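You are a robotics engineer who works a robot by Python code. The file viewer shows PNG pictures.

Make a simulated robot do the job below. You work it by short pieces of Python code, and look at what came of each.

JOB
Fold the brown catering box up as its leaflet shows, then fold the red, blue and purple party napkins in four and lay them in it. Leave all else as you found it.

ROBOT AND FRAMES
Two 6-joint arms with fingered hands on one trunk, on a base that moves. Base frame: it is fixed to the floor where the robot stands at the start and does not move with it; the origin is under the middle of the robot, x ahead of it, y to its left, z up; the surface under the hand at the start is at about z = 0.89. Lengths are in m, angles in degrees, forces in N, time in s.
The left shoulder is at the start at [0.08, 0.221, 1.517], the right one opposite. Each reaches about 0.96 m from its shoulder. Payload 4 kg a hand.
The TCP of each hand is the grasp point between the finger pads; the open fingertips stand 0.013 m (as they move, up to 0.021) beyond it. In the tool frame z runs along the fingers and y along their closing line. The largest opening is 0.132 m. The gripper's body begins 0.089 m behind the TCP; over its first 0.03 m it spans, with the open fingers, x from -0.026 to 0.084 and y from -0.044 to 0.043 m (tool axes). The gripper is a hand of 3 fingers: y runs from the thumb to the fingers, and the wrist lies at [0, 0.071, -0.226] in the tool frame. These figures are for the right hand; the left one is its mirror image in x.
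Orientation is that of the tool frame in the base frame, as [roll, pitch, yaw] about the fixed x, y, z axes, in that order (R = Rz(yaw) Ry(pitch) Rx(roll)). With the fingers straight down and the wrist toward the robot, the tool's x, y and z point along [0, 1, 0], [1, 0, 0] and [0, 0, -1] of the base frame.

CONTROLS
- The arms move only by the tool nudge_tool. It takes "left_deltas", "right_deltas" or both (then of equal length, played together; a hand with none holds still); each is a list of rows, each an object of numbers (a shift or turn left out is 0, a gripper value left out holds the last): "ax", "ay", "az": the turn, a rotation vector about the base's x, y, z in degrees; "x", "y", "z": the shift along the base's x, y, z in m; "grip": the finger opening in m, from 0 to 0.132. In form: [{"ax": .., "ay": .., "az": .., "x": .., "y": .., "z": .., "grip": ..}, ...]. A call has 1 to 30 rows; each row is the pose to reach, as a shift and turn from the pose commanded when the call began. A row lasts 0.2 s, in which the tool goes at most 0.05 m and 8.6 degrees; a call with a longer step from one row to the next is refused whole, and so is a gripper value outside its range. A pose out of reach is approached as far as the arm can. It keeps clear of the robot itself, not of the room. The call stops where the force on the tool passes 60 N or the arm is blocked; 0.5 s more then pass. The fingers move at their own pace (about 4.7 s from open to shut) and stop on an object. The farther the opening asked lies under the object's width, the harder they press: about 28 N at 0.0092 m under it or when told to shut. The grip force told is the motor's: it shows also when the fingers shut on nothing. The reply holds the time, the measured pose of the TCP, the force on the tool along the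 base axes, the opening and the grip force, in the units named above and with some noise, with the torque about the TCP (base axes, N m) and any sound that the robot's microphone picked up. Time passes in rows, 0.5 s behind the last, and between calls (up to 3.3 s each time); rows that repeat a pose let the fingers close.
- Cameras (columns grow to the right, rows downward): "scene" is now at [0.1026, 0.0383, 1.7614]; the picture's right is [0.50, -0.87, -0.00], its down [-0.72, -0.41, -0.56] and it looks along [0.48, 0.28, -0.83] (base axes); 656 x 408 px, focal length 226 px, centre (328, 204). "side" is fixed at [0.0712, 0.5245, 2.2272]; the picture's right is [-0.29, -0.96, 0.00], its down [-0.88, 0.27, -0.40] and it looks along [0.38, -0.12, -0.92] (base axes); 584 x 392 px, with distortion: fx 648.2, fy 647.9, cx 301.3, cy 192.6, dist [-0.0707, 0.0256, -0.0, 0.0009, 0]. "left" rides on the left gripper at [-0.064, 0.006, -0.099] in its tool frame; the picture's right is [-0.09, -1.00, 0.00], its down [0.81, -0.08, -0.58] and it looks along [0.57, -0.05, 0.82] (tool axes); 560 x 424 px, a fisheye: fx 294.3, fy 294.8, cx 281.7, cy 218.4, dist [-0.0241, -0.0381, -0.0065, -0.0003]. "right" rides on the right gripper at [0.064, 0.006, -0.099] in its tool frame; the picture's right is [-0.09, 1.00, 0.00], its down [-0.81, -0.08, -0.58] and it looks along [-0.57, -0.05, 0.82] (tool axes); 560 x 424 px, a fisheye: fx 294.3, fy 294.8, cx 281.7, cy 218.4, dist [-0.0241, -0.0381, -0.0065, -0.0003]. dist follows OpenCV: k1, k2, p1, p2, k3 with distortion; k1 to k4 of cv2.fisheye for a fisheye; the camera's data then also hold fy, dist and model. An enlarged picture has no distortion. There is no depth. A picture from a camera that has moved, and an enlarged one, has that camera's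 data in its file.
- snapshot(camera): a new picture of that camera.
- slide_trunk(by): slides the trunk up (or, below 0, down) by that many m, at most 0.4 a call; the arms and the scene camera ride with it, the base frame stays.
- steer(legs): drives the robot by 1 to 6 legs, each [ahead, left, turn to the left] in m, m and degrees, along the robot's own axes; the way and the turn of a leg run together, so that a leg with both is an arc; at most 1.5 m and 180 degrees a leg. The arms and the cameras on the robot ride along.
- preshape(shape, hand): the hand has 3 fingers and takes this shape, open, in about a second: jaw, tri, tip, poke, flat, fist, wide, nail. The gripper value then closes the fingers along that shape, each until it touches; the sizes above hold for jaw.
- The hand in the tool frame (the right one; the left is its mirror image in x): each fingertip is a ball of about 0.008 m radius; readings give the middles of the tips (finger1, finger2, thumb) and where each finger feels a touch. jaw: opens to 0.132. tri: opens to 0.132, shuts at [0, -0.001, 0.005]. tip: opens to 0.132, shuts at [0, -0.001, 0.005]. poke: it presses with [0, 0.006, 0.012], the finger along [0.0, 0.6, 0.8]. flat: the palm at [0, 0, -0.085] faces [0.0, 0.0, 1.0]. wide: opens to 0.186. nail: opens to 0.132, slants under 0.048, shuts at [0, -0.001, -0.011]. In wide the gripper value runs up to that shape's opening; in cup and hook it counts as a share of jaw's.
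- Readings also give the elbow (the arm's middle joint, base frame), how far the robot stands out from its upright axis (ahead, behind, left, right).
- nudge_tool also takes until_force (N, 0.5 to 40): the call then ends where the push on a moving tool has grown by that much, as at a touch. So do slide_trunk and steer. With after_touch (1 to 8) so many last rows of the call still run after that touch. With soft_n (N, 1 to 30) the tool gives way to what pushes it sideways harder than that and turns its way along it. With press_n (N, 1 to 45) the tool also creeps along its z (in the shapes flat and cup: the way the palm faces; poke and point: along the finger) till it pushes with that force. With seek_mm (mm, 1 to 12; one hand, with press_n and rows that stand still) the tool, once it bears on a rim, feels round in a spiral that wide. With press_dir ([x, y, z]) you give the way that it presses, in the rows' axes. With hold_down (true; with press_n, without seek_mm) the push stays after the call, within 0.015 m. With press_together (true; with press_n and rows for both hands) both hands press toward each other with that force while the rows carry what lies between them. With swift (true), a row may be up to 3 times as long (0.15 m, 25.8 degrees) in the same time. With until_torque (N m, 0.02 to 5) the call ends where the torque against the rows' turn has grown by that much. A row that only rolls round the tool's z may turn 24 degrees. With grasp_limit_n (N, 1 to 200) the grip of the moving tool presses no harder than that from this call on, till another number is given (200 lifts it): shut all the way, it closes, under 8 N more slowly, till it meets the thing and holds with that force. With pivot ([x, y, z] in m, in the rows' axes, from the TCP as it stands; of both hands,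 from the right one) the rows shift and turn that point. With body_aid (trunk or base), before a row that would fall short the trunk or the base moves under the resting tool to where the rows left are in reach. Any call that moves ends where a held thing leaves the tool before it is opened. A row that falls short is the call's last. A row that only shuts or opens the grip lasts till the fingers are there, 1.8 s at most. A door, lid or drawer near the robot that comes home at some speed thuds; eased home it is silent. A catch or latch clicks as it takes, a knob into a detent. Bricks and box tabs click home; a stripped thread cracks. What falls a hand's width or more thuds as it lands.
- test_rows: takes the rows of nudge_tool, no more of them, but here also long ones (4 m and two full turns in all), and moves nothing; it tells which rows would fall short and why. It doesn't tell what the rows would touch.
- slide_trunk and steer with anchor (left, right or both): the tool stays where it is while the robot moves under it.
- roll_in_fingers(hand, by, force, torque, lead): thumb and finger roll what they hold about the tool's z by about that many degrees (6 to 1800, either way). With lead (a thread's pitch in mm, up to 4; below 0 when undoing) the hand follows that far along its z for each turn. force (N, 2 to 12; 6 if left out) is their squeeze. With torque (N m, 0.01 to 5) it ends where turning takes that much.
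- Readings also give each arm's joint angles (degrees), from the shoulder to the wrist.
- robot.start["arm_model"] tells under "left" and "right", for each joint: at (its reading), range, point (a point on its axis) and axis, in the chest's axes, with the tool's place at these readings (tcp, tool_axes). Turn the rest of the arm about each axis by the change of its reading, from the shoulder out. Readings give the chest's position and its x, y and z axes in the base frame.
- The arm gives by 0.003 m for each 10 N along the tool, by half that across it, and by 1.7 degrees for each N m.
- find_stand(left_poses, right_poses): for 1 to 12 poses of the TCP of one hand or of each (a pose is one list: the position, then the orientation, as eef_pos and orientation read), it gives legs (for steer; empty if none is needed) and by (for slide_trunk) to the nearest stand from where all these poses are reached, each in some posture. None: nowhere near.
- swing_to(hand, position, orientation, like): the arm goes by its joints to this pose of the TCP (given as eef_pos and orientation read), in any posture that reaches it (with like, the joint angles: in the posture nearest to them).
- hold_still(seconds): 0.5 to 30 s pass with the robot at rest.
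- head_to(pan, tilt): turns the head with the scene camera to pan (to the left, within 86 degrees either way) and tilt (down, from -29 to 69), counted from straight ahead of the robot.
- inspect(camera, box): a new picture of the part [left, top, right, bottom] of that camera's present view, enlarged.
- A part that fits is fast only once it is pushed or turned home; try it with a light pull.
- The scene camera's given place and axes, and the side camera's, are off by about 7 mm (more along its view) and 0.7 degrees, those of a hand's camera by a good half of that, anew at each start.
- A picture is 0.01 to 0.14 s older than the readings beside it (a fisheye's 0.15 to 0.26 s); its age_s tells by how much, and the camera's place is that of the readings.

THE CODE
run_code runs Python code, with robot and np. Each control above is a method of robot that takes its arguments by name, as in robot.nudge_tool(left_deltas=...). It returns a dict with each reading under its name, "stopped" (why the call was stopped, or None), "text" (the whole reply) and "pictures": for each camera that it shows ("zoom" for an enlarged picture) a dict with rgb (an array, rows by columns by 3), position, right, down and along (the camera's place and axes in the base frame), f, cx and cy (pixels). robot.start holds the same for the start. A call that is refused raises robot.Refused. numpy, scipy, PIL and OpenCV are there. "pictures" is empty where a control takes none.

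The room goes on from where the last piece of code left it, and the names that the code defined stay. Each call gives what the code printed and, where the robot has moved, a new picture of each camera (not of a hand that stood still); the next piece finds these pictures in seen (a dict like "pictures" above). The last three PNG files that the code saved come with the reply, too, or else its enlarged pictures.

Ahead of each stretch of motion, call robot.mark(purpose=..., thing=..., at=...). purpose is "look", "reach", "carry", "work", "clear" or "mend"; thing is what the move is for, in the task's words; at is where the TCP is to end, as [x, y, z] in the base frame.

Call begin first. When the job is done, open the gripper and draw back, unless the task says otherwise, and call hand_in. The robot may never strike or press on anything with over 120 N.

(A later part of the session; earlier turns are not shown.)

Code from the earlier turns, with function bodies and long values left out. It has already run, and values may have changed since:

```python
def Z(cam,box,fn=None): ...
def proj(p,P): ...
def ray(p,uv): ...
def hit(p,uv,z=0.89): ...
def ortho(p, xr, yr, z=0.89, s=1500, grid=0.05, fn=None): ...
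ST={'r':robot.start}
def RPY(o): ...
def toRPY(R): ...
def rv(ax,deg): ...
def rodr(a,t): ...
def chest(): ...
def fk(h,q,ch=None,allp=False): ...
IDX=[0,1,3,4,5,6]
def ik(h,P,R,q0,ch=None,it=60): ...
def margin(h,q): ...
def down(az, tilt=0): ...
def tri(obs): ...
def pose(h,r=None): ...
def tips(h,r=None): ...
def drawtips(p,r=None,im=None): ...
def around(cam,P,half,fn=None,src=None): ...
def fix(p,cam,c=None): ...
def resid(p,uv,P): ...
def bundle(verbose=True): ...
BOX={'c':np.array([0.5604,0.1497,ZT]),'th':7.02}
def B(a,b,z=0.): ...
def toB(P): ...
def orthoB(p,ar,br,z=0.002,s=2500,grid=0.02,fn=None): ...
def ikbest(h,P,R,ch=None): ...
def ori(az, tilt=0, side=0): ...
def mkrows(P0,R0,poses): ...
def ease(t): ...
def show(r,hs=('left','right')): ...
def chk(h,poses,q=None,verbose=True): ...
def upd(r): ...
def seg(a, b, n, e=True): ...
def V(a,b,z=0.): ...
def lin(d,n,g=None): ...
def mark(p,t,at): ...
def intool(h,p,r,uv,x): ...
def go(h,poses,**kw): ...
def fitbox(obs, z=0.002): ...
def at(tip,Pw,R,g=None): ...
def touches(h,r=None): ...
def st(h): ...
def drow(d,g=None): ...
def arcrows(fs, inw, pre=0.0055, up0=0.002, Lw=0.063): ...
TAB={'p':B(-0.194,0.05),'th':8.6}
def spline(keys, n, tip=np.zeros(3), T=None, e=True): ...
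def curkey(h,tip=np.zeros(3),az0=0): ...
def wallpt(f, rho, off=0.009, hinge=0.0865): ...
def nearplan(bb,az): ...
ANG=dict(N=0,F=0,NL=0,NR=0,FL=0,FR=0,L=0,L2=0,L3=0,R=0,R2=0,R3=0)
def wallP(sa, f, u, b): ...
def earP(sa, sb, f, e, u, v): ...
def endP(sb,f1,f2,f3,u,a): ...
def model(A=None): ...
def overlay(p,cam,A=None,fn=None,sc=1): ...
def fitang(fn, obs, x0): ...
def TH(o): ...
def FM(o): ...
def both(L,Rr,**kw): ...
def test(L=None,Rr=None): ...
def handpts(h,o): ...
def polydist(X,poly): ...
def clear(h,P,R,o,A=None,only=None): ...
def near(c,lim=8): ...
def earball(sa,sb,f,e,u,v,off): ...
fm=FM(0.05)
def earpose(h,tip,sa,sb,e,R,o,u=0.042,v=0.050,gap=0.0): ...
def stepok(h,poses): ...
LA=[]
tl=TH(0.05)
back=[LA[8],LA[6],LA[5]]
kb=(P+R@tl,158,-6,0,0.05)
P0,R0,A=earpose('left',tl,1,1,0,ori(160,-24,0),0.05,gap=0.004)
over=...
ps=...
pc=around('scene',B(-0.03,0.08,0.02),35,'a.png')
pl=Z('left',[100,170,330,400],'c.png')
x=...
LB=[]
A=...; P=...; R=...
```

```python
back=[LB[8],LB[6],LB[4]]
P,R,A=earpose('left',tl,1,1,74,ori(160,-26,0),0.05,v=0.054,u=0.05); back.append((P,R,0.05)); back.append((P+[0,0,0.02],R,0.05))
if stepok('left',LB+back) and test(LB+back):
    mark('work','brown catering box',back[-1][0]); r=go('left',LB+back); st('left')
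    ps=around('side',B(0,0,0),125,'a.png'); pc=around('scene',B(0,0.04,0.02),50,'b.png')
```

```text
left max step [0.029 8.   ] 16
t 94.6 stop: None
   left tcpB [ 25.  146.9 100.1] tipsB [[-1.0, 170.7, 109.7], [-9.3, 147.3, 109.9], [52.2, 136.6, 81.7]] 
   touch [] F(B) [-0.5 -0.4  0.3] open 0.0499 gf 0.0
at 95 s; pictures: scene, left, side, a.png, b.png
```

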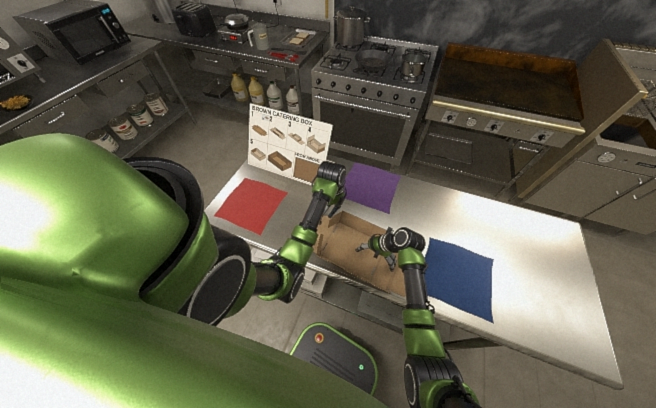

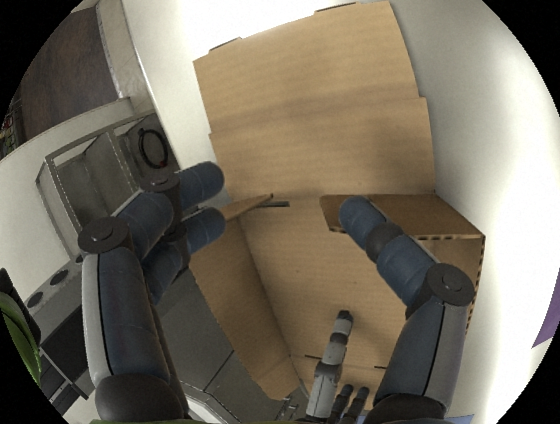

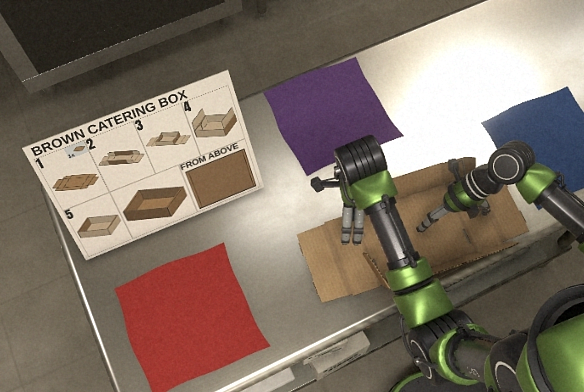

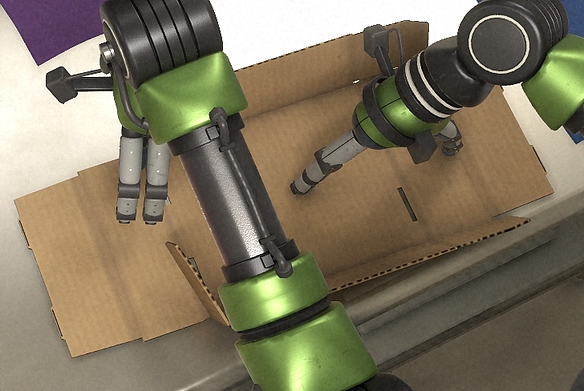

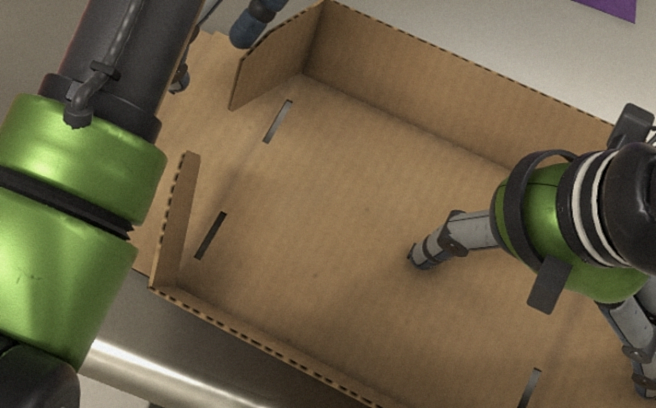

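```python
pl=seen['left']
x=fitang(lambda x:[earP(1,1,x[0],x[1],.045,.082),earP(1,1,x[0],x[1],.007,.082),wallP(1,x[0],.063,.111),earP(1,-1,x[0],0,.045,.082)],[(pc,'scene',(241,60)),(pc,'scene',(229,107)),(pl,'left',(486,235)),(ps,'side',(428,21))],[70,80])
ANG['F'],ANG['FL']=x
for az,t,s in [(182,8,0),(182,8,10),(182,8,18),(182,0,18),(176,8,12)]:
    for d in (0,0.055):
        P=B(-0.094+d,0.04,0.048); q,e=ik('left',P,ori(az,t,s),[0,-20,0,115,20,-55,150]); print(az,t,s,d,round(e,3),q[IDX].round(0))
```

```text
fit [61.5 77.5] res [0.6 0.9 2.8 1.8]
182 8 0 0 0.163 [-15. -27. 122. -16. -50. 172.]
182 8 0 0.055 0.135 [-11. -19. 116. -12. -51. 172.]
182 8 10 0 0.075 [ -3. -29. 122.   6. -44. 172.]
182 8 10 0.055 0.069 [ -2. -20. 116.   7. -47. 172.]
182 8 18 0 0.0 [  6. -29. 120.  24. -45. 172.]
182 8 18 0.055 0.013 [  5. -20. 115.  22. -48. 172.]
182 0 18 0 0.032 [  6. -25. 119.  19. -56. 172.]
182 0 18 0.055 0.041 [  5. -16. 113.  18. -58. 172.]
176 8 12 0 0.0 [  2. -29. 121.  19. -46. 170.]
176 8 12 0.055 0.0 [  2. -20. 115.  18. -49. 171.]
at 95 s; pictures: none, as the robot has not moved
```

```python
k0=curkey('left',np.zeros(3),160)
keys=[k0,(B(-0.04,0.11,0.108),168,-8,10,0.05),(B(-0.103,0.072,0.088),179,7,21,0.05),(B(-0.104,0.068,0.066),180,8,22,0.05),(B(-0.101,0.066,0.050),180,8,22,0.03)]
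pa=spline(keys,13)
for P,R,g in pa: print((1000*toB(P)).round(0),near(clear('left',P,R,0.05)))
Rp=ori(180,8,22)
pb=[(B(-0.101+0.006*t,0.066,0.049),Rp,0.0) for t in (0.2,0.4,0.6,0.8,1,1,1,1)]
chk('left',pa+pb)
if stepok('left',pa+pb) and test(pa+pb):
    mark('reach','brown catering box',pb[-1][0]); r=go('left',pa+pb,grasp_limit_n=20); st('left'); st('right')
    ps=around('side',B(0,0,0),125,'a.png'); pc=around('scene',B(0,0.04,0.02),50,'b.png')
```

```text
[ 18. 143. 102.] {'FL': (-0.9, 'th0.0')}
[  8. 137. 105.] {'FL': (1.4, 'th0.0')}
[ -5. 130. 106.] {}
[-20. 122. 108.] {}
[-35. 113. 108.] {}
[-53. 102. 107.] {}
[-75.  91. 103.] {}
[-93.  80.  97.] {}
[-102.   73.   90.] {}
[-104.   70.   79.] {}
[-104.   68.   65.] {}
[-103.   67.   56.] {}
[-101.   66.   50.] {}
left bad [] min margin 9.2 end [ 18. -27. 118.  39. -54. 155.]
left max step [0.024 6.861] 21
left hand would fall short: row 8, 9, 10, 11, 12, 13, 14, 15, 16, 17, 18, 19, 20, 21 (row 8: the arm would meet the robot's body; short by 0.007 m and 2.0 degrees; the last pose is in reach with the trunk moved by 0.05 m; with body_aid the robot looks for a place from which the rows are in reach)
left fingertips at the last pose, as now bent (base frame): [[0.337, 0.21, 0.926], [0.335, 0.188, 0.935], [0.402, 0.199, 0.94]]
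at 95 s; pictures: scene, side
```

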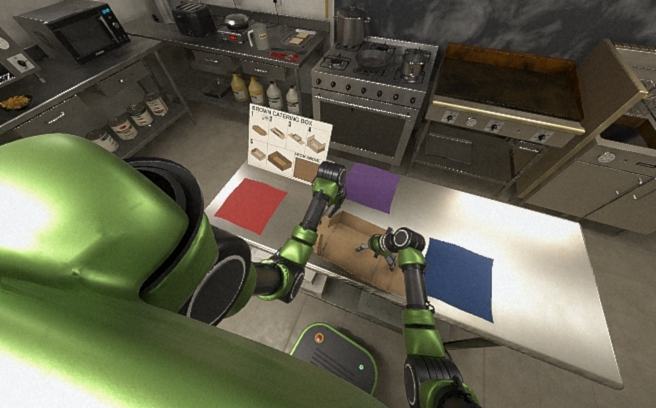

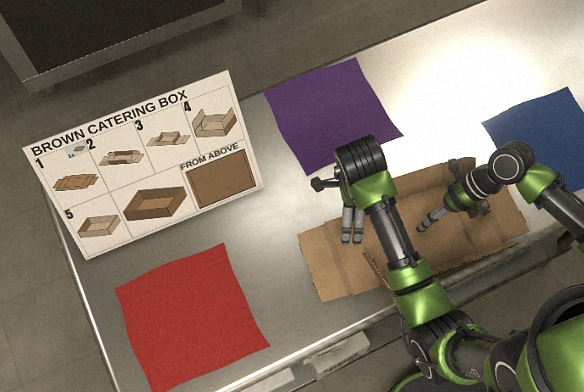

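```python
k0=curkey('left',np.zeros(3),160)
keys=[k0,(B(0.035,0.14,0.112),163,-22,4,0.05),(B(0.08,0.095,0.105),173,-14,16,0.05),(B(0.104,0.074,0.084),180,-8,24,0.05),(B(0.105,0.068,0.064),180,-8,24,0.05),(B(0.103,0.066,0.050),180,-8,24,0.03)]
pa=spline(keys,12)
for P,R,g in pa: print((1000*toB(P)).round(0),near(clear('left',P,R,0.05)))
Rp=ori(180,-8,24)
pb=[(B(0.103-0.012*t,0.066,0.050),Rp,0.0) for t in (0.15,0.3,0.5,0.7,0.9,1,1,1)]
chk('left',pa+pb)
if stepok('left',pa+pb) and test(pa+pb):
    mark('reach','brown catering box',pb[-1][0]); r=go('left',pa+pb,grasp_limit_n=20); st('left'); st('right')
    ps=around('side',B(0,0,0),125,'a.png'); pc=around('scene',B(0,0.04,0.02),50,'b.png')
```

```text
[ 28. 145. 106.] {'FL': (4.5, 'th0.0')}
[ 33. 141. 112.] {}
[ 41. 134. 112.] {}
[ 53. 123. 111.] {}
[ 66. 109. 108.] {}
[ 79.  96. 105.] {}
[92. 85. 99.] {}
[103.  76.  88.] {}
[105.  71.  76.] {}
[105.  68.  64.] {}
[104.  67.  56.] {}
[103.  66.  50.] {}
left bad [(5, np.float64(0.001)), (6, np.float64(0.02)), (7, np.float64(0.031)), (8, np.float64(0.03)), (9, np.float64(0.027)), (10, np.float64(0.024)), (11, np.float64(0.022)), (12, np.float64(0.023)), (13, np.float64(0.023)), (14, np.float64(0.023)), (15, np.float64(0.023)), (16, np.float64(0.023)), (17, np.float64(0.023)), (18, np.float64(0.023)), (19, np.float64(0.023))] min margin 0.0 end [ 10.  10.  86.  26. -67. 172.]
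left max step [0.02  7.196] 20
left hand would fall short: row 7, 8, 9, 10, 11, 12, 13, 14, 15, 16, 17, 18, 19, 20 (row 7: joint 6 at its end (1 is at the shoulder); short by 0.015 m and 6.0 degrees; another posture of the arm reaches the last pose; with body_aid the robot looks for a place from which the rows are in reach)
left fingertips at the last pose, as now bent (base frame): [[0.52, 0.216, 0.936], [0.521, 0.194, 0.945], [0.587, 0.206, 0.932]]
at 95 s; pictures: scene, side
```

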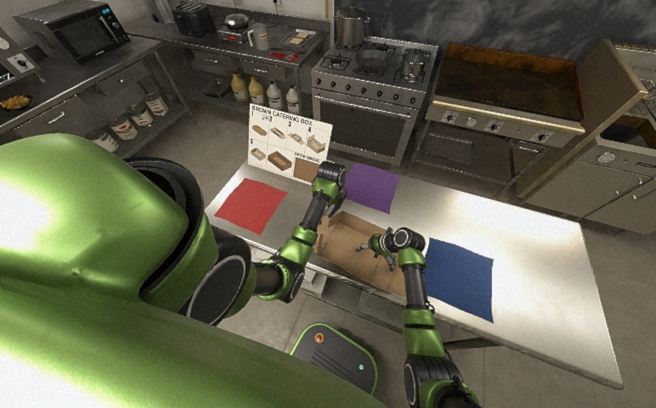

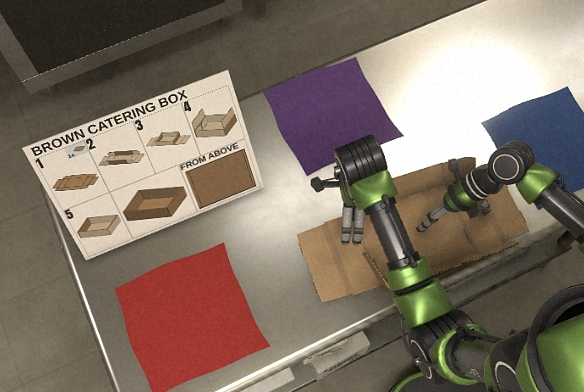

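```python
keys=[k0,(B(0.035,0.14,0.112),162,-21,4,0.05),(B(0.08,0.095,0.105),168,-12,14,0.05),(B(0.104,0.072,0.084),172,-4,21,0.05),(B(0.105,0.065,0.064),172,-4,21,0.05),(B(0.103,0.062,0.050),172,-4,21,0.03)]
pa=spline(keys,12)
for P,R,g in pa: print((1000*toB(P)).round(0),near(clear('left',P,R,0.05)))
Rp=ori(172,-4,21)
pb=[(B(0.103-0.012*t,0.062,0.050),Rp,0.0) for t in (0.15,0.3,0.5,0.7,0.9,1,1,1)]
chk('left',pa+pb)
if stepok('left',pa+pb) and test(pa+pb):
    mark('reach','brown catering box',pb[-1][0]); r=go('left',pa+pb,grasp_limit_n=20); st('left'); st('right')
    ps=around('side',B(0,0,0),125,'a.png'); pc=around('scene',B(0,0.04,0.02),50,'b.png')
```

```text
[ 28. 145. 106.] {'FL': (4.4, 'th0.0')}
[ 33. 141. 111.] {}
[ 41. 135. 112.] {}
[ 53. 123. 111.] {}
[ 66. 109. 108.] {}
[ 79.  96. 105.] {}
[93. 84. 99.] {}
[103.  74.  88.] {}
[105.  69.  76.] {}
[105.  65.  64.] {}
[104.  63.  56.] {}
[103.  62.  50.] {}
left bad [] min margin 3.6 end [  9.   9.  87.  28. -67. 167.]
left max step [0.02  6.317] 20
t 99.4 stop: None
   left tcpB [90.5 61.5 49. ] tipsB [[87.2, 71.4, 41.9], [88.0, 49.9, 51.1], [103.1, 58.6, 46.2]] 
   touch [[93.1, 72.0, 41.3], [94.4, 50.1, 49.5], [97.0, 58.4, 46.3]] F(B) [ 0.8 -2.2  2.7] open 0.0078 gf 20.1
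t 99.4 stop: None
   right tcpB [  3.3 -93.8  13.1] tipsB [[15.5, -168.7, 8.9], [-8.3, -168.0, 8.1], [3.6, -18.6, 8.2]] 
   touch [[15.3, -169.4, 3.1], [-8.8, -170.6, 3.1], [3.2, -18.5, 2.6]] F(B) [-0.4  0.3 27.1] open 0.1308 gf 0.1
at 99 s; pictures: scene, left, side, a.png, b.png
```

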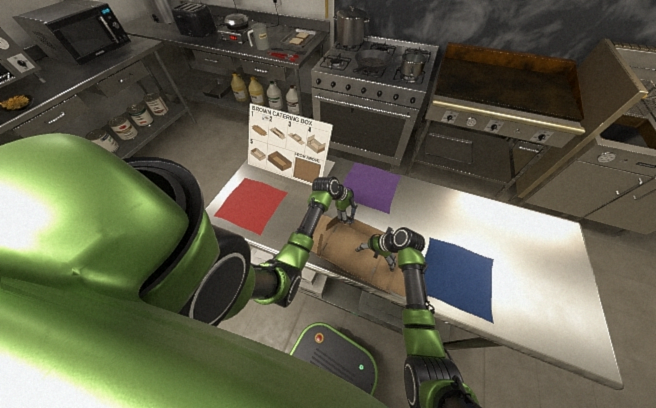

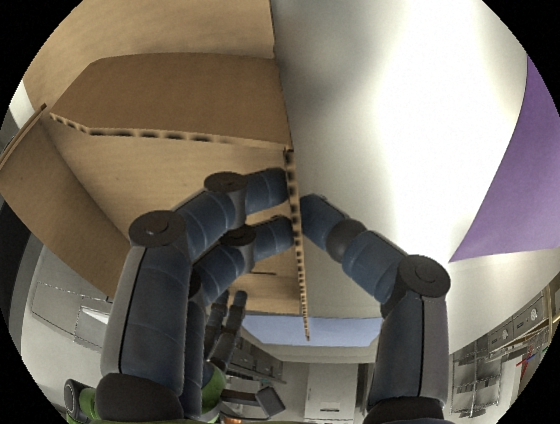

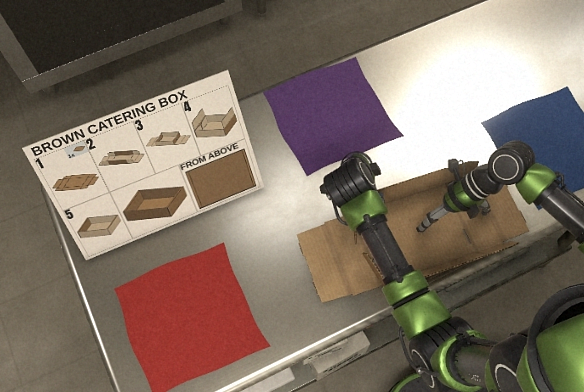

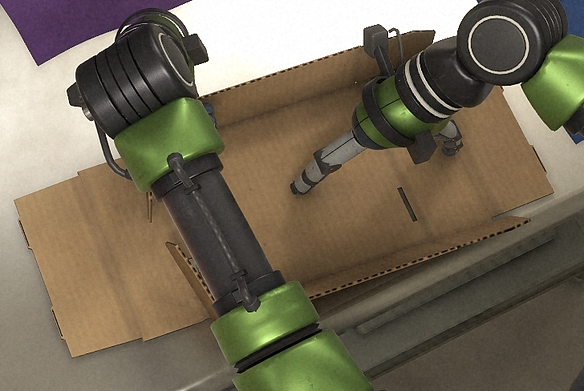

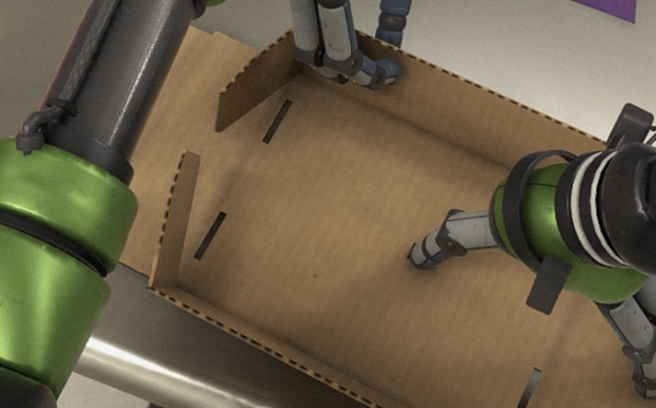

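```python
ANG['F']=79
mark('work','brown catering box',pose('left')[0])
r=upd(robot.nudge_tool(left_deltas=[dict(x=0.0)]*4,press_n=10,press_dir=[0,0,-1],hold_down=True)); st('left')
print([k for k in r if 'still' in k])
tr=TH(0.132); azr=-92
kr=curkey('right',tr,-88)
P0,R0,A=earpose('right',tr,1,-1,0,ori(azr,0,0),0.132,gap=0.004)
pa=spline([kr,(kr[0]+V(0.002,-0.003,0.02),kr[1],0,0,None),(B(0.045,-0.10,0.062),-90,0,0,None),(B(0.088,-0.165,0.078),azr,0,0,None),(B(0.113,-0.168,0.062),azr,0,0,None),(P0+R0@tr,azr,0,0,None)],13,tr)
for P,R,g in pa: print((1000*toB(P+R@tr)).round(0),near(clear('right',P,R,0.132)))
pb=[]
for e in (14,32,50,68,86,104,120,134,145,150):
    P,R,A=earpose('right',tr,1,-1,e,ori(azr,0,0),0.132,v=0.055,u=0.04); pb.append((P,R,None)); print(e,(1000*toB(P+R@tr)).round(0),near(clear('right',P,R,0.132,A)))
chk('right',pa+pb)
if stepok('right',pa+pb) and test(None,pa+pb):
    mark('reach','brown catering box',pa[-1][0]); r=go('right',pa); st('right'); st('left')
    ps=around('side',B(0,0,0),125,'a.png'); pc=around('scene',B(0,-0.04,0.02),55,'b.png')
```

```text
t 100.3 stop: None
   left tcpB [91.6 61.3 48.1] tipsB [[89.3, 72.5, 41.0], [90.5, 49.5, 50.9], [104.2, 58.5, 45.4]] 
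   touch [[92.8, 72.2, 39.9], [96.1, 50.7, 49.1], [98.1, 58.5, 46.1]] F(B) [ 0.8 -2.3  7.7] open 0.0078 gf 20.3
['left_still pressing with', 'right_still pressing with']
[  3. -20.  19.] {}
[  5. -23.  30.] {}
[ 10. -31.  39.] {}
[ 19. -50.  47.] {}
[ 31. -75.  55.] {}
[ 45. -99.  62.] {}
[  57. -124.   69.] {}
[  70. -149.   75.] {}
[  85. -164.   78.] {}
[ 103. -167.   73.] {'FR': (7.5, 'th0.0')}
[ 113. -168.   61.] {'FR': (7.0, 'th0.0')}
[ 113. -165.   49.] {'FR': (5.7, 'th0.6')}
[ 112. -161.   39.] {'FR': (4.0, 'th1.0')}
14 [  93. -167.   40.] {'FR': (0.3, 'th1.0')}
32 [  74. -163.   44.] {'FR': (0.1, 'th1.0')}
50 [  59. -154.   47.] {'FR': (0.4, 'th0.0')}
68 [  48. -140.   49.] {'FR': (0.3, 'th0.0')}
86 [  41. -124.   51.] {'FR': (0.3, 'th0.0')}
104 [  39. -107.   51.] {'FR': (0.3, 'th0.0')}
120 [ 43. -92.  50.] {'FR': (0.3, 'th0.0')}
134 [ 49. -80.  49.] {'FR': (0.3, 'th0.0')}
145 [ 56. -71.  48.] {'FR': (0.4, 'th0.0')}
150 [ 59. -68.  47.] {'FR': (0.4, 'th0.0')}
right bad [] min margin 21.5 end [-18.  14.  83.  37. -83. 110.]
right max step [0.028 0.798] 23
t 103.4 stop: None
   right tcpB [ 102.3 -237.4   30.5] tipsB [[110.1, -312.8, 24.7], [86.4, -310.7, 24.4], [106.9, -162.3, 26.9]] 
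   touch [None, None, [112.2, -153.7, 20.8]] F(B) [-2.  -1.3  1.8] open 0.1317 gf 0.1
t 103.4 stop: None
   left tcpB [93.7 62.1 47.6] tipsB [[91.4, 73.2, 40.5], [93.7, 50.5, 50.0], [107.0, 59.4, 44.9]] 
   touch [[96.1, 72.9, 38.9], [99.2, 51.7, 49.4], [101.2, 58.8, 46.0]] F(B) [ 2.1 -0.1  9.8] open 0.0078 gf 20.3
at 103 s; pictures: scene, right, left, side, a.png, b.png
```

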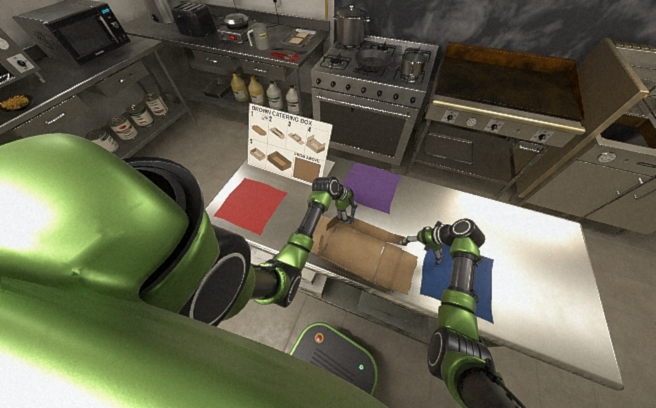

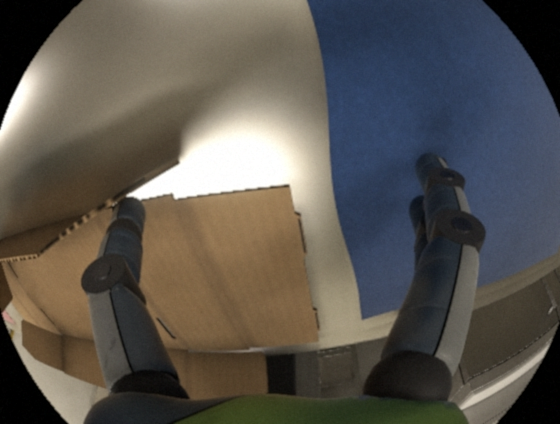

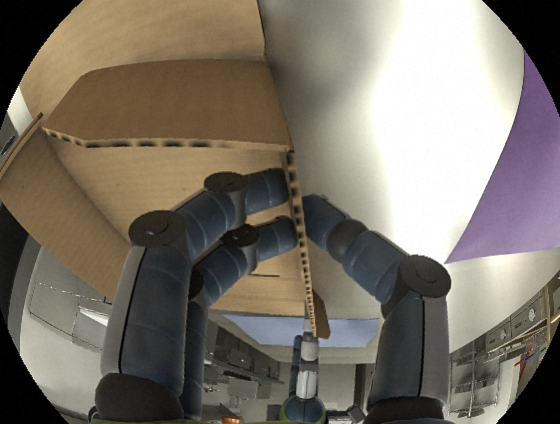

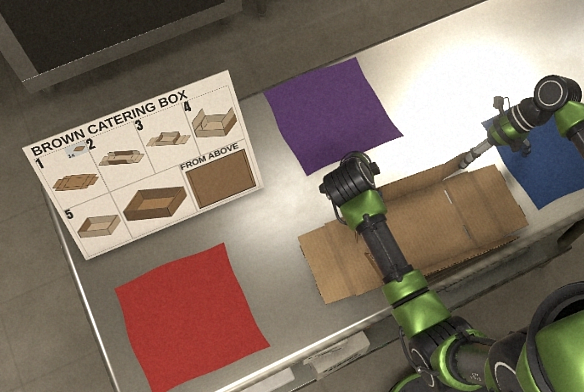

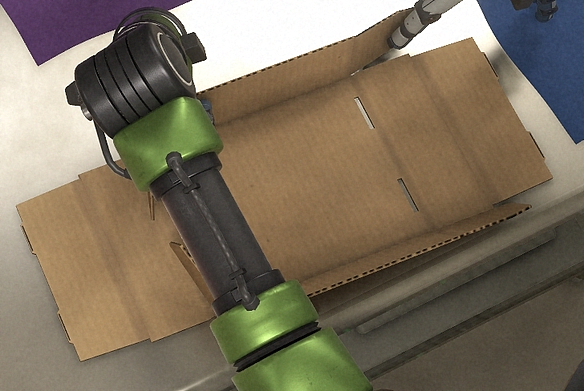

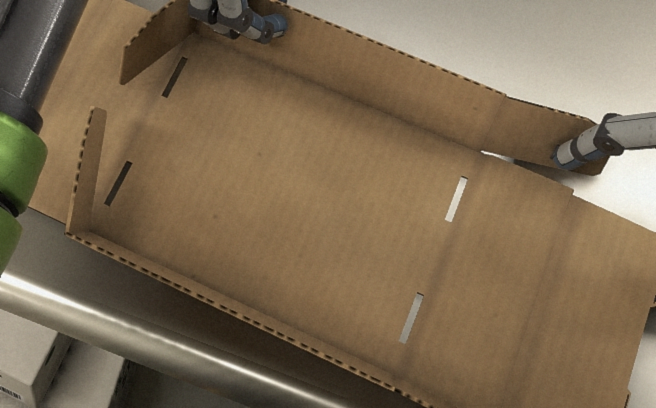

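```python
f_=fix(ps,'side')
fitbox([(f_,(364,112),(0.046,-0.107)),(f_,(408,194),(-0.046,-0.107)),(f_,(472,37),(0.081,-0.2446)),(f_,(552,178),(-0.0805,-0.2446)),(f_,(16,205),(0.081,0.2446)),(f_,(79,361),(-0.0806,0.2446))])
x=fitang(lambda x:[wallP(1,x[0],.063,-.111),earP(1,-1,x[0],x[1],.007,.082),earP(1,-1,x[0],x[1],.007,.082)],[(pc,'scene',(507,94)),(pc,'scene',(603,171)),(seen['right'],'right',(178,162))],[79,-20])
ANG['F'],ANG['FR']=x
kr=curkey('right',tr,-90); t0=toB(kr[0]); print(t0)
A=dict(ANG); A['FR']=x[1]*0.8
pa=spline([kr,(B(t0[0]-0.004,t0[1]-0.004,0.04),azr,0,0,None),(B(t0[0]-0.002,-0.172,0.07),azr,0,0,None),(B(0.132,-0.172,0.072),azr,0,0,None),(B(0.142,-0.160,0.055),azr,0,0,None),(B(0.138,-0.155,0.038),azr,0,0,None)],10,tr)
for P,R,g in pa: print((1000*toB(P+R@tr)).round(0),near(clear('right',P,R,0.132,A)))
if stepok('right',pa) and test(None,pa):
    mark('mend','brown catering box',pa[-1][0]); r=go('right',pa); st('right'); st('left')
    ps=around('side',B(0,0,0),125,'a.png'); pc=around('scene',B(0,-0.04,0.02),55,'b.png')
```

```text
box [0.4696 0.1361] 4.218632830103708 res mm [0.6 1.2 0.4 0.6 0.6 0.9]
fit [ 75.  -14.4] res [0.9 2.8 1. ]
[ 0.0965 -0.1638  0.0273]
[  94. -166.   32.] {'FR': (2.7, 'th0.0')}
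[  92. -168.   41.] {'FR': (7.0, 'th0.0')}
[  93. -171.   58.] {}
[  95. -172.   70.] {}
[ 110. -172.   71.] {}
[ 130. -172.   72.] {}
[ 139. -166.   65.] {}
[ 142. -159.   53.] {}
[ 141. -156.   44.] {}
[ 138. -155.   38.] {}
right max step [0.02  0.758] 10
t 105.9 stop: None
   right tcpB [ 130.8 -228.9   41. ] tipsB [[134.2, -304.8, 36.7], [110.6, -301.2, 35.8], [139.9, -154.3, 36.2]] 
   touch [] F(B) [-0.  -0.1  0.2] open 0.1317 gf 0.0
t 105.9 stop: None
   left tcpB [92.  61.3 47.6] tipsB [[90.1, 72.5, 40.5], [91.6, 49.8, 50.0], [105.2, 58.1, 44.9]] 
   touch [[94.8, 72.1, 38.9], [97.6, 50.4, 48.5], [99.2, 56.6, 45.8]] F(B) [ 1.4 -0.5 10.5] open 0.0081 gf 19.7
at 106 s; pictures: scene, right, side, a.png, b.png
```

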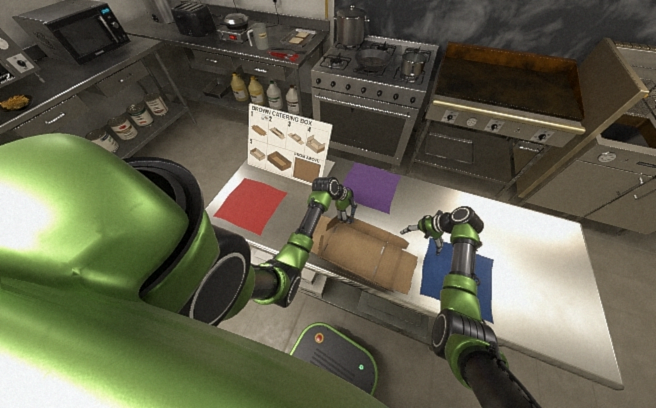

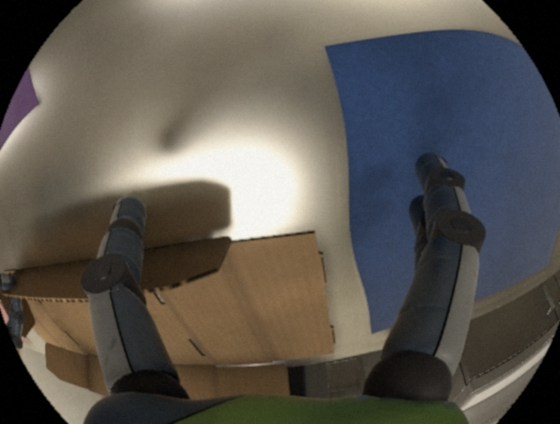

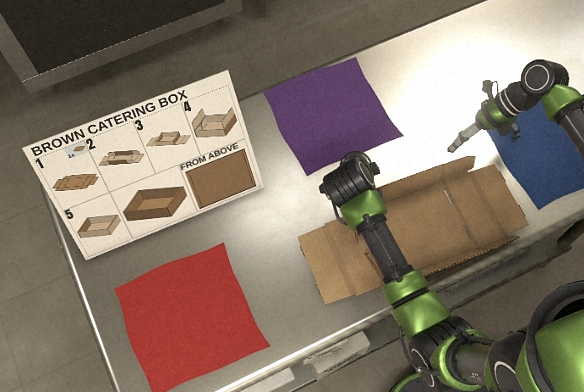

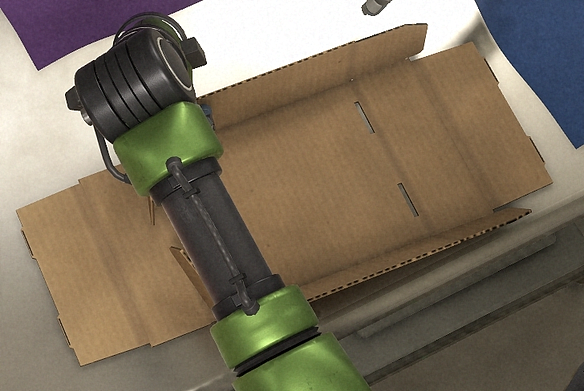

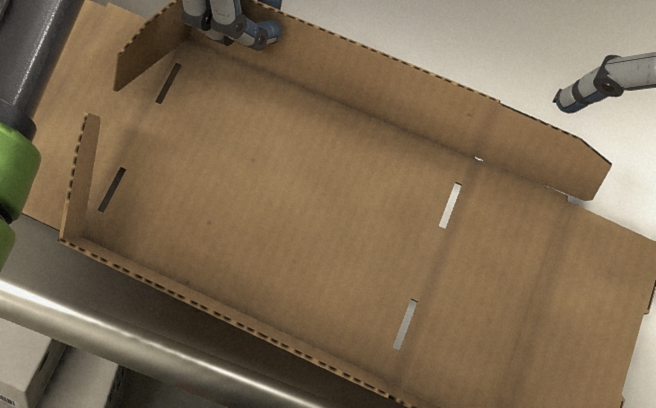

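```python
f_=fix(ps,'side')
fitbox([(f_,(364,117),(0.046,-0.107)),(f_,(408,199),(-0.046,-0.107)),(f_,(472,41),(0.081,-0.2446)),(f_,(552,182),(-0.0805,-0.2446)),(f_,(16,208),(0.081,0.2446)),(f_,(79,365),(-0.0806,0.2446))])
x=fitang(lambda x:[wallP(1,x[0],.063,-.111),earP(1,-1,x[0],x[1],.045,.082),earP(1,-1,x[0],x[1],.045,.082)],[(pc,'scene',(501,100)),(pc,'scene',(612,163)),(ps,'side',(427,23))],[79,0])
ANG['F'],ANG['FR']=x
pb=[]
for e in (-12,4,20,36,52,68,86,104,120,134,145,152):
    P,R,A=earpose('right',tr,1,-1,e,ori(azr,0,0),0.132,v=0.055,u=0.038); pb.append((P,R,None))
if stepok('right',pb) and test(None,pb):
    mark('work','brown catering box',pb[-1][0]); r=go('right',pb); st('right'); st('left')
    ps=around('side',B(0,0,0),125,'a.png'); pc=around('scene',B(0,-0.04,0.02),55,'b.png')
```

```text
box [0.4703 0.136 ] 4.136817509174558 res mm [0.2 0.7 0.1 0.2 0.6 0.8]
fit [74.3 -1.7] res [0.1 0.9 0.8]
right max step [0.019 0.584] 12
t 109.1 stop: None
   right tcpB [  55.5 -141.3   50.8] tipsB [[59.6, -217.0, 46.0], [36.0, -213.7, 45.3], [63.3, -64.8, 46.8]] 
   touch [] F(B) [-0.  -0.6 -0.2] open 0.1319 gf 0.1
t 109.1 stop: None
   left tcpB [90.6 61.5 44.8] tipsB [[91.6, 72.6, 38.7], [86.5, 50.4, 46.4], [104.5, 57.4, 41.4]] 
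   touch [[94.3, 67.1, 33.8], [88.9, 46.7, 41.1], [99.0, 59.0, 43.0]] F(B) [ 0.2 -1.5  9.8] open 0.007 gf 19.2
at 109 s; pictures: scene, right, side, a.png, b.png
```

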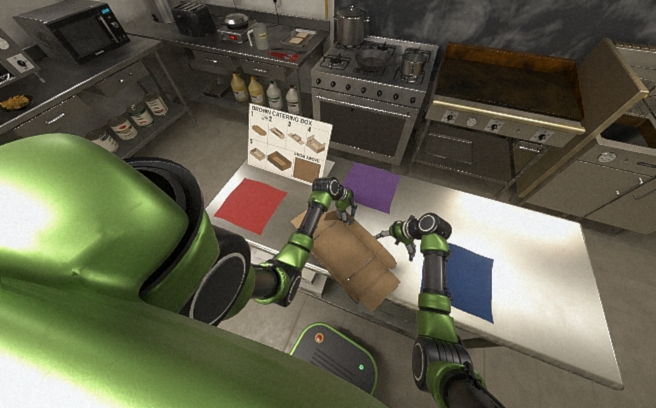

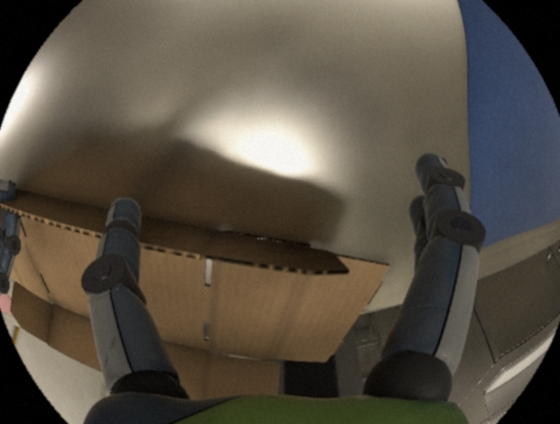

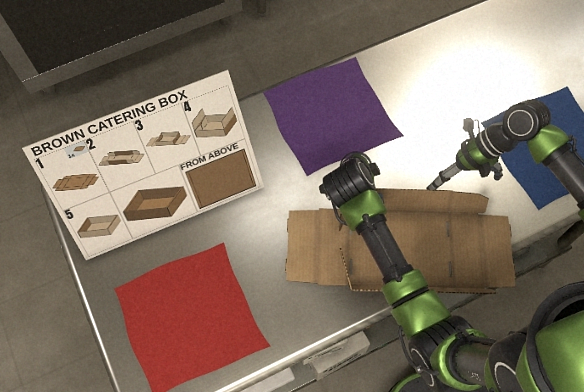

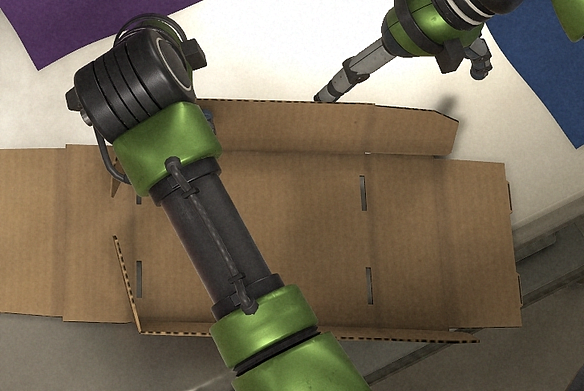

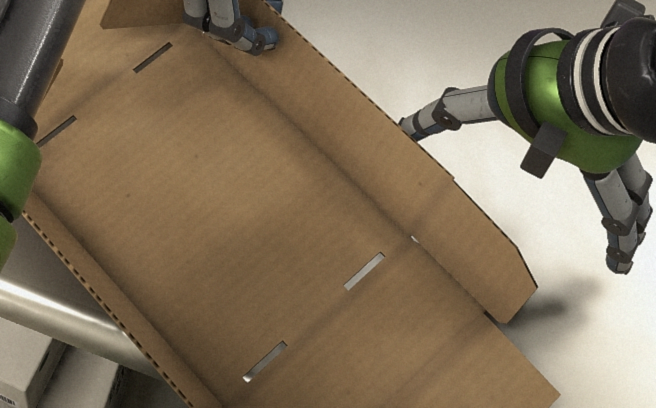

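```python
f_=fix(ps,'side')
fitbox([(f_,(363,193),(0.046,-0.107)),(f_,(369,286),(-0.046,-0.107)),(f_,(503,163),(0.081,-0.2446)),(f_,(522,326),(-0.0805,-0.2446)),(f_,(139,279),(-0.046,0.107))])
x=fitang(lambda x:[wallP(1,x[0],.063,-.111),earP(1,-1,x[0],x[1],.045,.082),earP(1,-1,x[0],x[1],.045,.082),wallP(1,x[0],.063,-.111)],[(pc,'scene',(454,178)),(pc,'scene',(537,287)),(ps,'side',(459,121)),(ps,'side',(375,104))],[79,0])
ANG['F'],ANG['FR']=x
x=fitang(lambda x:[wallP(-1,x[0],.063,.111),earP(-1,-1,x[0],0,.045,.082),earP(-1,1,x[0],x[1],.045,.082)],[(ps,'side',(140,331)),(ps,'side',(479,342)),(ps,'side',(114,236))],[65,77])
ANG['N'],ANG['NL']=x
td=np.array([-np.sin(np.radians(8.6)),np.cos(np.radians(8.6)),0]); tn=np.array([np.cos(np.radians(8.6)),np.sin(np.radians(8.6)),0])
def tabd(P): return (P-TAB['p'])@tn
for nm,p in dict(center=(0,0),NRbase=(-.0865,-.1135),FRbase=(.0865,-.1135),NLbase=(-.0865,.1135),flapN=(-.08,-.245),flapM=(0,-.245),flapF=(.08,-.245)).items(): print(nm,B(*p).round(3),round(1000*tabd(B(*p))))
azr=BOX['th']-90
for nm,tip,pt,az,t in [('NR ear',tr,(-0.12,-0.163,0.038),azr,0),('FR ear',tr,(0.11,-0.163,0.038),azr,0),('ins',FM(0.05),(-0.045,-0.265,-0.012),azr,30),('up',FM(0.05),(-0.02,-0.12,0.11),azr,0),('E2a',tl,(0,-0.205,0.085),azr,23),('E2b',tl,(0,-0.088,0.108),azr,23),('E2c',tl,(0,-0.097,0.023),azr,0)]:
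    R=ori(az,t,0); P=B(*pt)-R@tip; q,e=ik('right',P,R,ST['r']['right_joint angles']); print(nm,P.round(3),round(e,3),q[IDX].round(0),robot.test_rows(right_deltas=mkrows(*pose('right'),[(P,R,None)]))['text'].split('\n')[0][:110])
```

```text
box [0.4416 0.1802] -18.791359964491253 res mm [0.1 0.3 0.6 0.6 0.3]
fit [62.9  0.3] res [0.5 1.  0.4 0.4]
fit [66.9 73.9] res [0.5 3.6 3. ]
center [0.442 0.18  0.89 ] 101
NRbase [0.323 0.101 0.89 ] -28
FRbase [0.487 0.045 0.89 ] 126
NLbase [0.396 0.316 0.89 ] 77
flapN [ 0.287 -0.026  0.89 ] -83
flapM [ 0.363 -0.052  0.89 ] -12
flapF [ 0.438 -0.077  0.89 ] 59
NR ear [ 0.251 -0.006  0.932] 0.0 [-44. -26. 122.  20. -60. 149.] every row is in reach
FR ear [ 0.469 -0.08   0.932] 0.0 [-11.  -1. 100.  35. -79. 119.] every row is in reach
ins [ 0.322 -0.031  0.899] 0.0 [ -7. -27. 105.  73. -62.  87.] every row is in reach
up [0.395 0.104 1.005] 0.0 [-41.   3. 108.  19. -76. 151.] every row is in reach
E2a [ 0.365 -0.045  0.965] 0.0 [ -7. -22. 117.  59. -69. 107.] every row is in reach
E2b [0.403 0.066 0.988] 0.0 [-27. -11. 112.  48. -57. 126.] every row is in reach
E2c [0.399 0.056 0.917] 0.0 [-35.  -3.  99.  25. -65. 140.] every row is in reach
at 109 s; pictures: scene, side
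```

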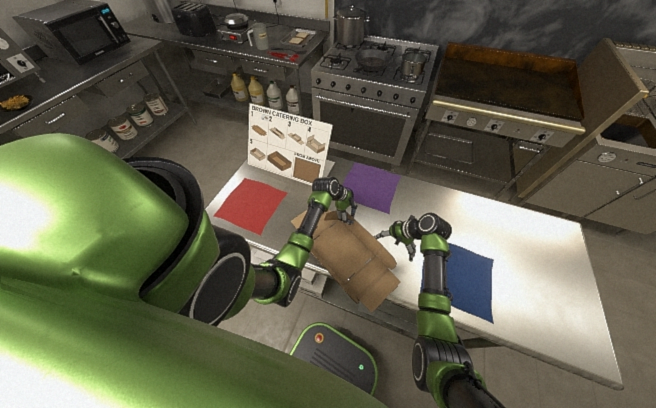

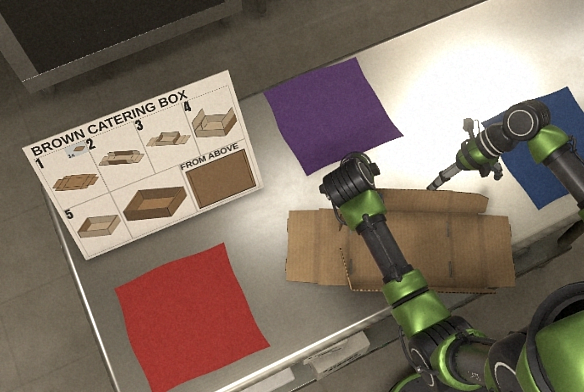

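```python
FZ0={'left':1.0,'right':0.0}
def cmdpose(h):
    P,R=pose(h); r=ST['r']
    if r.get(h+'_still pressing with'): P=P-np.array([0,0,0.00042*(r[h+'_ft_force'][2]-FZ0[h])])
    return P,R
def go(h,poses,**kw):
    return upd(robot.nudge_tool(**{h+'_deltas':mkrows(*cmdpose(h),poses)},**kw))
def both(L,Rr,**kw):
    n=max(len(L),len(Rr)); L=L+[L[-1]]*(n-len(L)); Rr=Rr+[Rr[-1]]*(n-len(Rr))
    return upd(robot.nudge_tool(left_deltas=mkrows(*cmdpose('left'),L),right_deltas=mkrows(*cmdpose('right'),Rr),**kw))
azl=BOX['th']+180; azr=BOX['th']-90
k0=curkey('left',np.zeros(3),170); t0=toB(k0[0]); print(t0,k0[1:])
P,R=pose('left')
L=[(P+V(0.001*i,0,0.0015*i),R,0.08) for i in range(1,5)]
k1=(L[-1][0],)+k0[1:]
L+=spline([k1,(B(t0[0]+0.006,t0[1]-0.002,0.074),169,-4,18,0.08),(B(0.085,0.042,0.086),166,-3,12,0.08),(B(0.03,0.035,0.078),163,-1,4,0.08),(B(0.002,0.033,0.05),azl,0,0,0.08),(B(0,0.033,0.024),azl,0,0,0.08)],15)
for i,(P,R,g) in enumerate(L): print((1000*toB(P)).round(0),near(clear('left',P,R,min(0.08,0.007+0.0056*i))))
kr=curkey('right',tr,-92); print(toB(kr[0]))
P0,R0,A=earpose('right',tr,1,-1,0,ori(azr+6,0,0),0.132,gap=0.005,v=0.055,u=0.038)
Rr=spline([kr,(B(0.128,-0.10,0.042),-97,0,0,None),(P0+R0@tr,azr+6,0,0,None)],12,tr)
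P,R=pose('right'); Rr=[(P,R,None)]*5+Rr
for P,R,g in Rr[4::2]: print((1000*toB(P+R@tr)).round(0),near(clear('right',P,R,0.132)))
chk('left',L); chk('right',Rr)
if stepok('left',L) and stepok('right',Rr) and test(L,Rr):
    mark('mend','brown catering box',L[-1][0]); r=both(L,Rr); st('left'); st('right')
    ps=around('side',B(0,0,0),125,'a.png'); pc=around('scene',B(0,-0.04,0.02),55,'b.png')
```

```text
[0.1009 0.0593 0.0448] (np.float64(171.5635085527803), np.float64(-4.016598412820322), np.float64(20.953881519739987), None)
[102.  59.  46.] {'F': (-3.0, 'th0.0')}
[103.  59.  48.] {'F': (-0.3, 'th0.0')}
[104.  59.  49.] {'F': (2.4, 'th0.0')}
[105.  59.  51.] {'F': (5.1, 'th0.0')}
[106.  59.  58.] {'F': (5.4, 'th0.0')}
[106.  59.  66.] {}
[107.  57.  74.] {}
[102.  52.  81.] {}
[89. 44. 86.] {}
[76. 40. 86.] {}
[60. 37. 84.] {}
[43. 36. 81.] {}
[29. 35. 78.] {}
[16. 34. 70.] {}
[ 5. 33. 58.] {}
[ 2. 33. 48.] {}
[ 1. 33. 38.] {}
[ 0. 33. 30.] {}
[-0. 33. 24.] {}
[ 0.126  -0.0695  0.0468]
[126. -69.  47.] {'F': (2.1, 'th0.6')}
[127. -80.  46.] {'F': (2.9, 'th0.6')}
[128. -96.  43.] {'F': (3.7, 'th0.8')}
[ 128. -116.   38.] {'F': (7.1, 'th1.0'), 'FR': (5.2, 'th1.0')}
[ 128. -137.   33.] {'FR': (5.8, 'th1.0')}
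[ 127. -155.   27.] {'FR': (5.0, 'th1.2')}
[ 126. -166.   23.] {'FR': (5.4, 'th1.2')}
left bad [] min margin 5.2 end [  2. -11. 107.  16. -59. 155.]
right bad [] min margin 32.6 end [ -9.   3.  93.  37. -81. 111.]
left max step [0.017 3.301] 19
right max step [0.011 1.319] 17
t 114.0 stop: None
   left tcpB [-1.3 31.6 25.2] tipsB [[-48.5, 43.1, 19.8], [-48.3, 19.9, 19.0], [47.5, 32.0, 21.9]] 
   touch [] F(B) [ 0.4 -1.   2.7] open 0.08 gf 0.0
t 114.0 stop: None
   right tcpB [ 133.9 -240.8   27.3] tipsB [[153.8, -314.0, 22.6], [130.1, -315.8, 21.9], [126.1, -166.4, 23.1]] 
   touch [] F(B) [ 0.2  0.3 -0.3] open 0.1317 gf 0.0
at 114 s; pictures: scene, right, left, side, a.png, b.png
```

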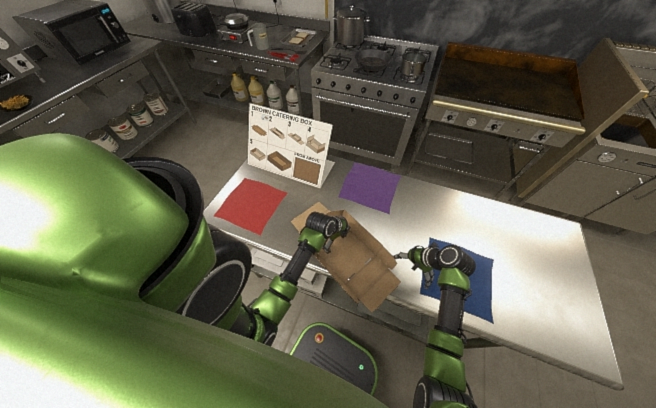

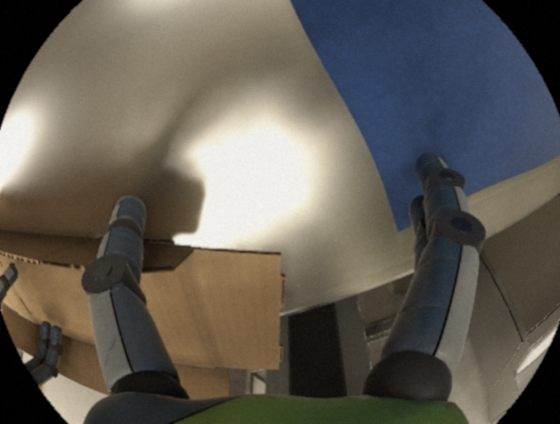

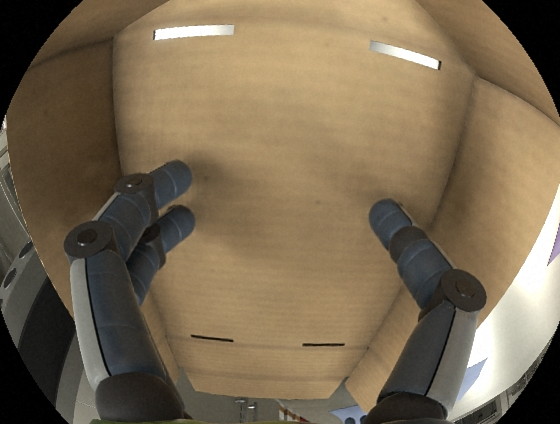

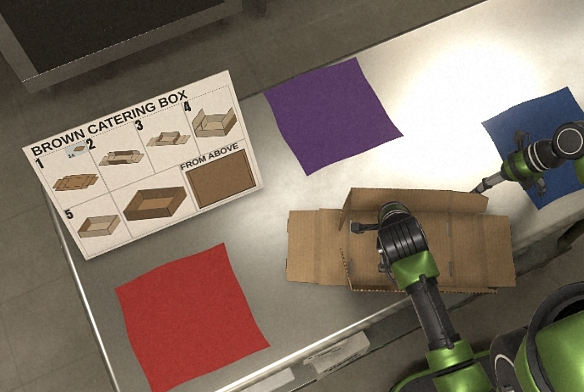

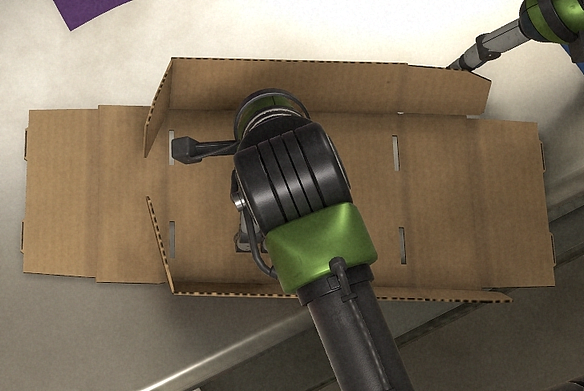

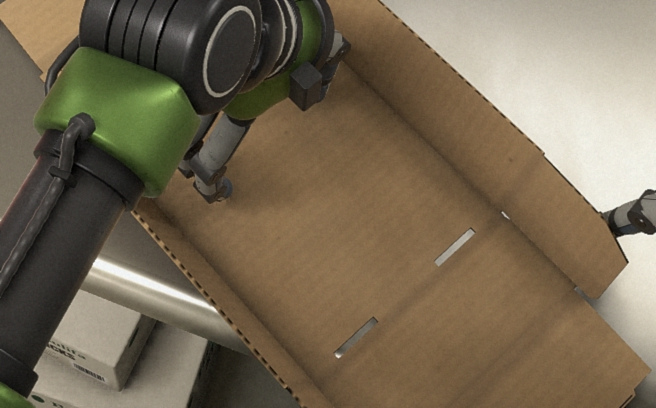

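```python
mark('work','brown catering box',pose('left')[0]-[0,0,0.01])
r=upd(robot.nudge_tool(left_deltas=lin([0,0,-0.011],4)+[dict(z=-0.011)]*2,press_n=25,press_dir=[0,0,-1],hold_down=True)); st('left')
f_=fix(ps,'side')
fitbox([(f_,(395,152),(0.046,-0.107)),(f_,(402,245),(-0.046,-0.107)),(f_,(538,122),(0.081,-0.2446)),(f_,(555,286),(-0.0805,-0.2446)),(f_,(171,240),(-0.046,0.107)),(f_,(30,110),(0.081,0.2446)),(f_,(24,272),(-0.0806,0.2446))])
azr=BOX['th']-90
def earsweep(sa,es,az,u=0.028,v=0.056,f0=65):
    out=[]; w='N' if sa<0 else 'F'
    for e in es:
        ANG[w]=np.interp(e,[-1,0,10,60,90,140],[f0,f0+6,78,78,75,69])
        P,R,A=earpose('right',tr,sa,-1,e,ori(az,0,0),0.132,v=v,u=u); out.append((P,R,None)); print(e,(1000*toB(P+R@tr)).round(0),near(clear('right',P,R,0.132,A)))
    return out
pb=earsweep(1,(0,12,28,44,60,76,92,108,123,136,146,151),azr+6)
if stepok('right',pb) and test(None,pb):
    mark('work','brown catering box',pb[-1][0]); r=go('right',pb); st('right'); st('left')
    ps=around('side',B(0,0,0),125,'a.png'); pc=around('scene',B(0,-0.04,0.02),55,'b.png')
```

```text
t 115.8 stop: None
   left tcpB [-0.5 31.2 16.2] tipsB [[-48.8, 42.9, 11.4], [-49.0, 18.8, 11.2], [48.3, 31.6, 12.3]] 
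   touch [[-51.0, 41.9, 2.1], [-50.3, 19.3, 2.0], [53.2, 30.8, 3.2]] F(B) [-0.3 -1.6 25.5] open 0.0783 gf 0.0
box [0.4417 0.1794] -18.637820577195225 res mm [1.2 0.6 1.4 0.6 1.4 0.8 0.5]
0 [ 114. -167.   21.] {'FR': (0.2, 'th1.4')}
12 [  93. -168.   28.] {'FR': (0.0, 'th1.2')}
28 [  76. -166.   32.] {'FR': (0.4, 'th1.2')}
44 [  61. -158.   35.] {'FR': (0.3, 'th0.0')}
60 [  50. -147.   37.] {'FR': (0.3, 'th0.0')}
76 [  43. -134.   40.] {'FR': (0.3, 'th0.0')}
92 [  40. -119.   43.] {'FR': (0.3, 'th0.0')}
108 [  41. -103.   44.] {'FR': (0.3, 'th0.0')}
123 [ 46. -88.  44.] {'FR': (0.3, 'th0.0')}
136 [ 53. -77.  43.] {'FR': (0.4, 'th0.0')}
146 [ 60. -70.  41.] {'FR': (0.4, 'th0.0')}
151 [ 63. -67.  40.] {'FR': (0.4, 'th0.0')}
right max step [0.021 0.118] 12
t 119.6 stop: None
   right tcpB [  72.6 -140.1   44.2] tipsB [[92.4, -213.3, 39.4], [68.6, -215.0, 38.7], [65.0, -65.5, 40.1]] 
   touch [None, None, [68.1, -55.0, 34.3]] F(B) [-0.8 -0.5  0.4] open 0.1319 gf 0.1
t 119.6 stop: None
   left tcpB [-1.5 32.  16.2] tipsB [[-49.8, 43.7, 11.3], [-48.1, 19.5, 11.1], [43.6, 32.2, 12.0]] 
   touch [[-51.9, 42.6, 2.8], [-50.6, 19.3, 1.8], [47.4, 31.3, 2.8]] F(B) [-2.2 -2.  24.5] open 0.0737 gf 0.3
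at 120 s; pictures: scene, right, left, side, a.png, b.png
```

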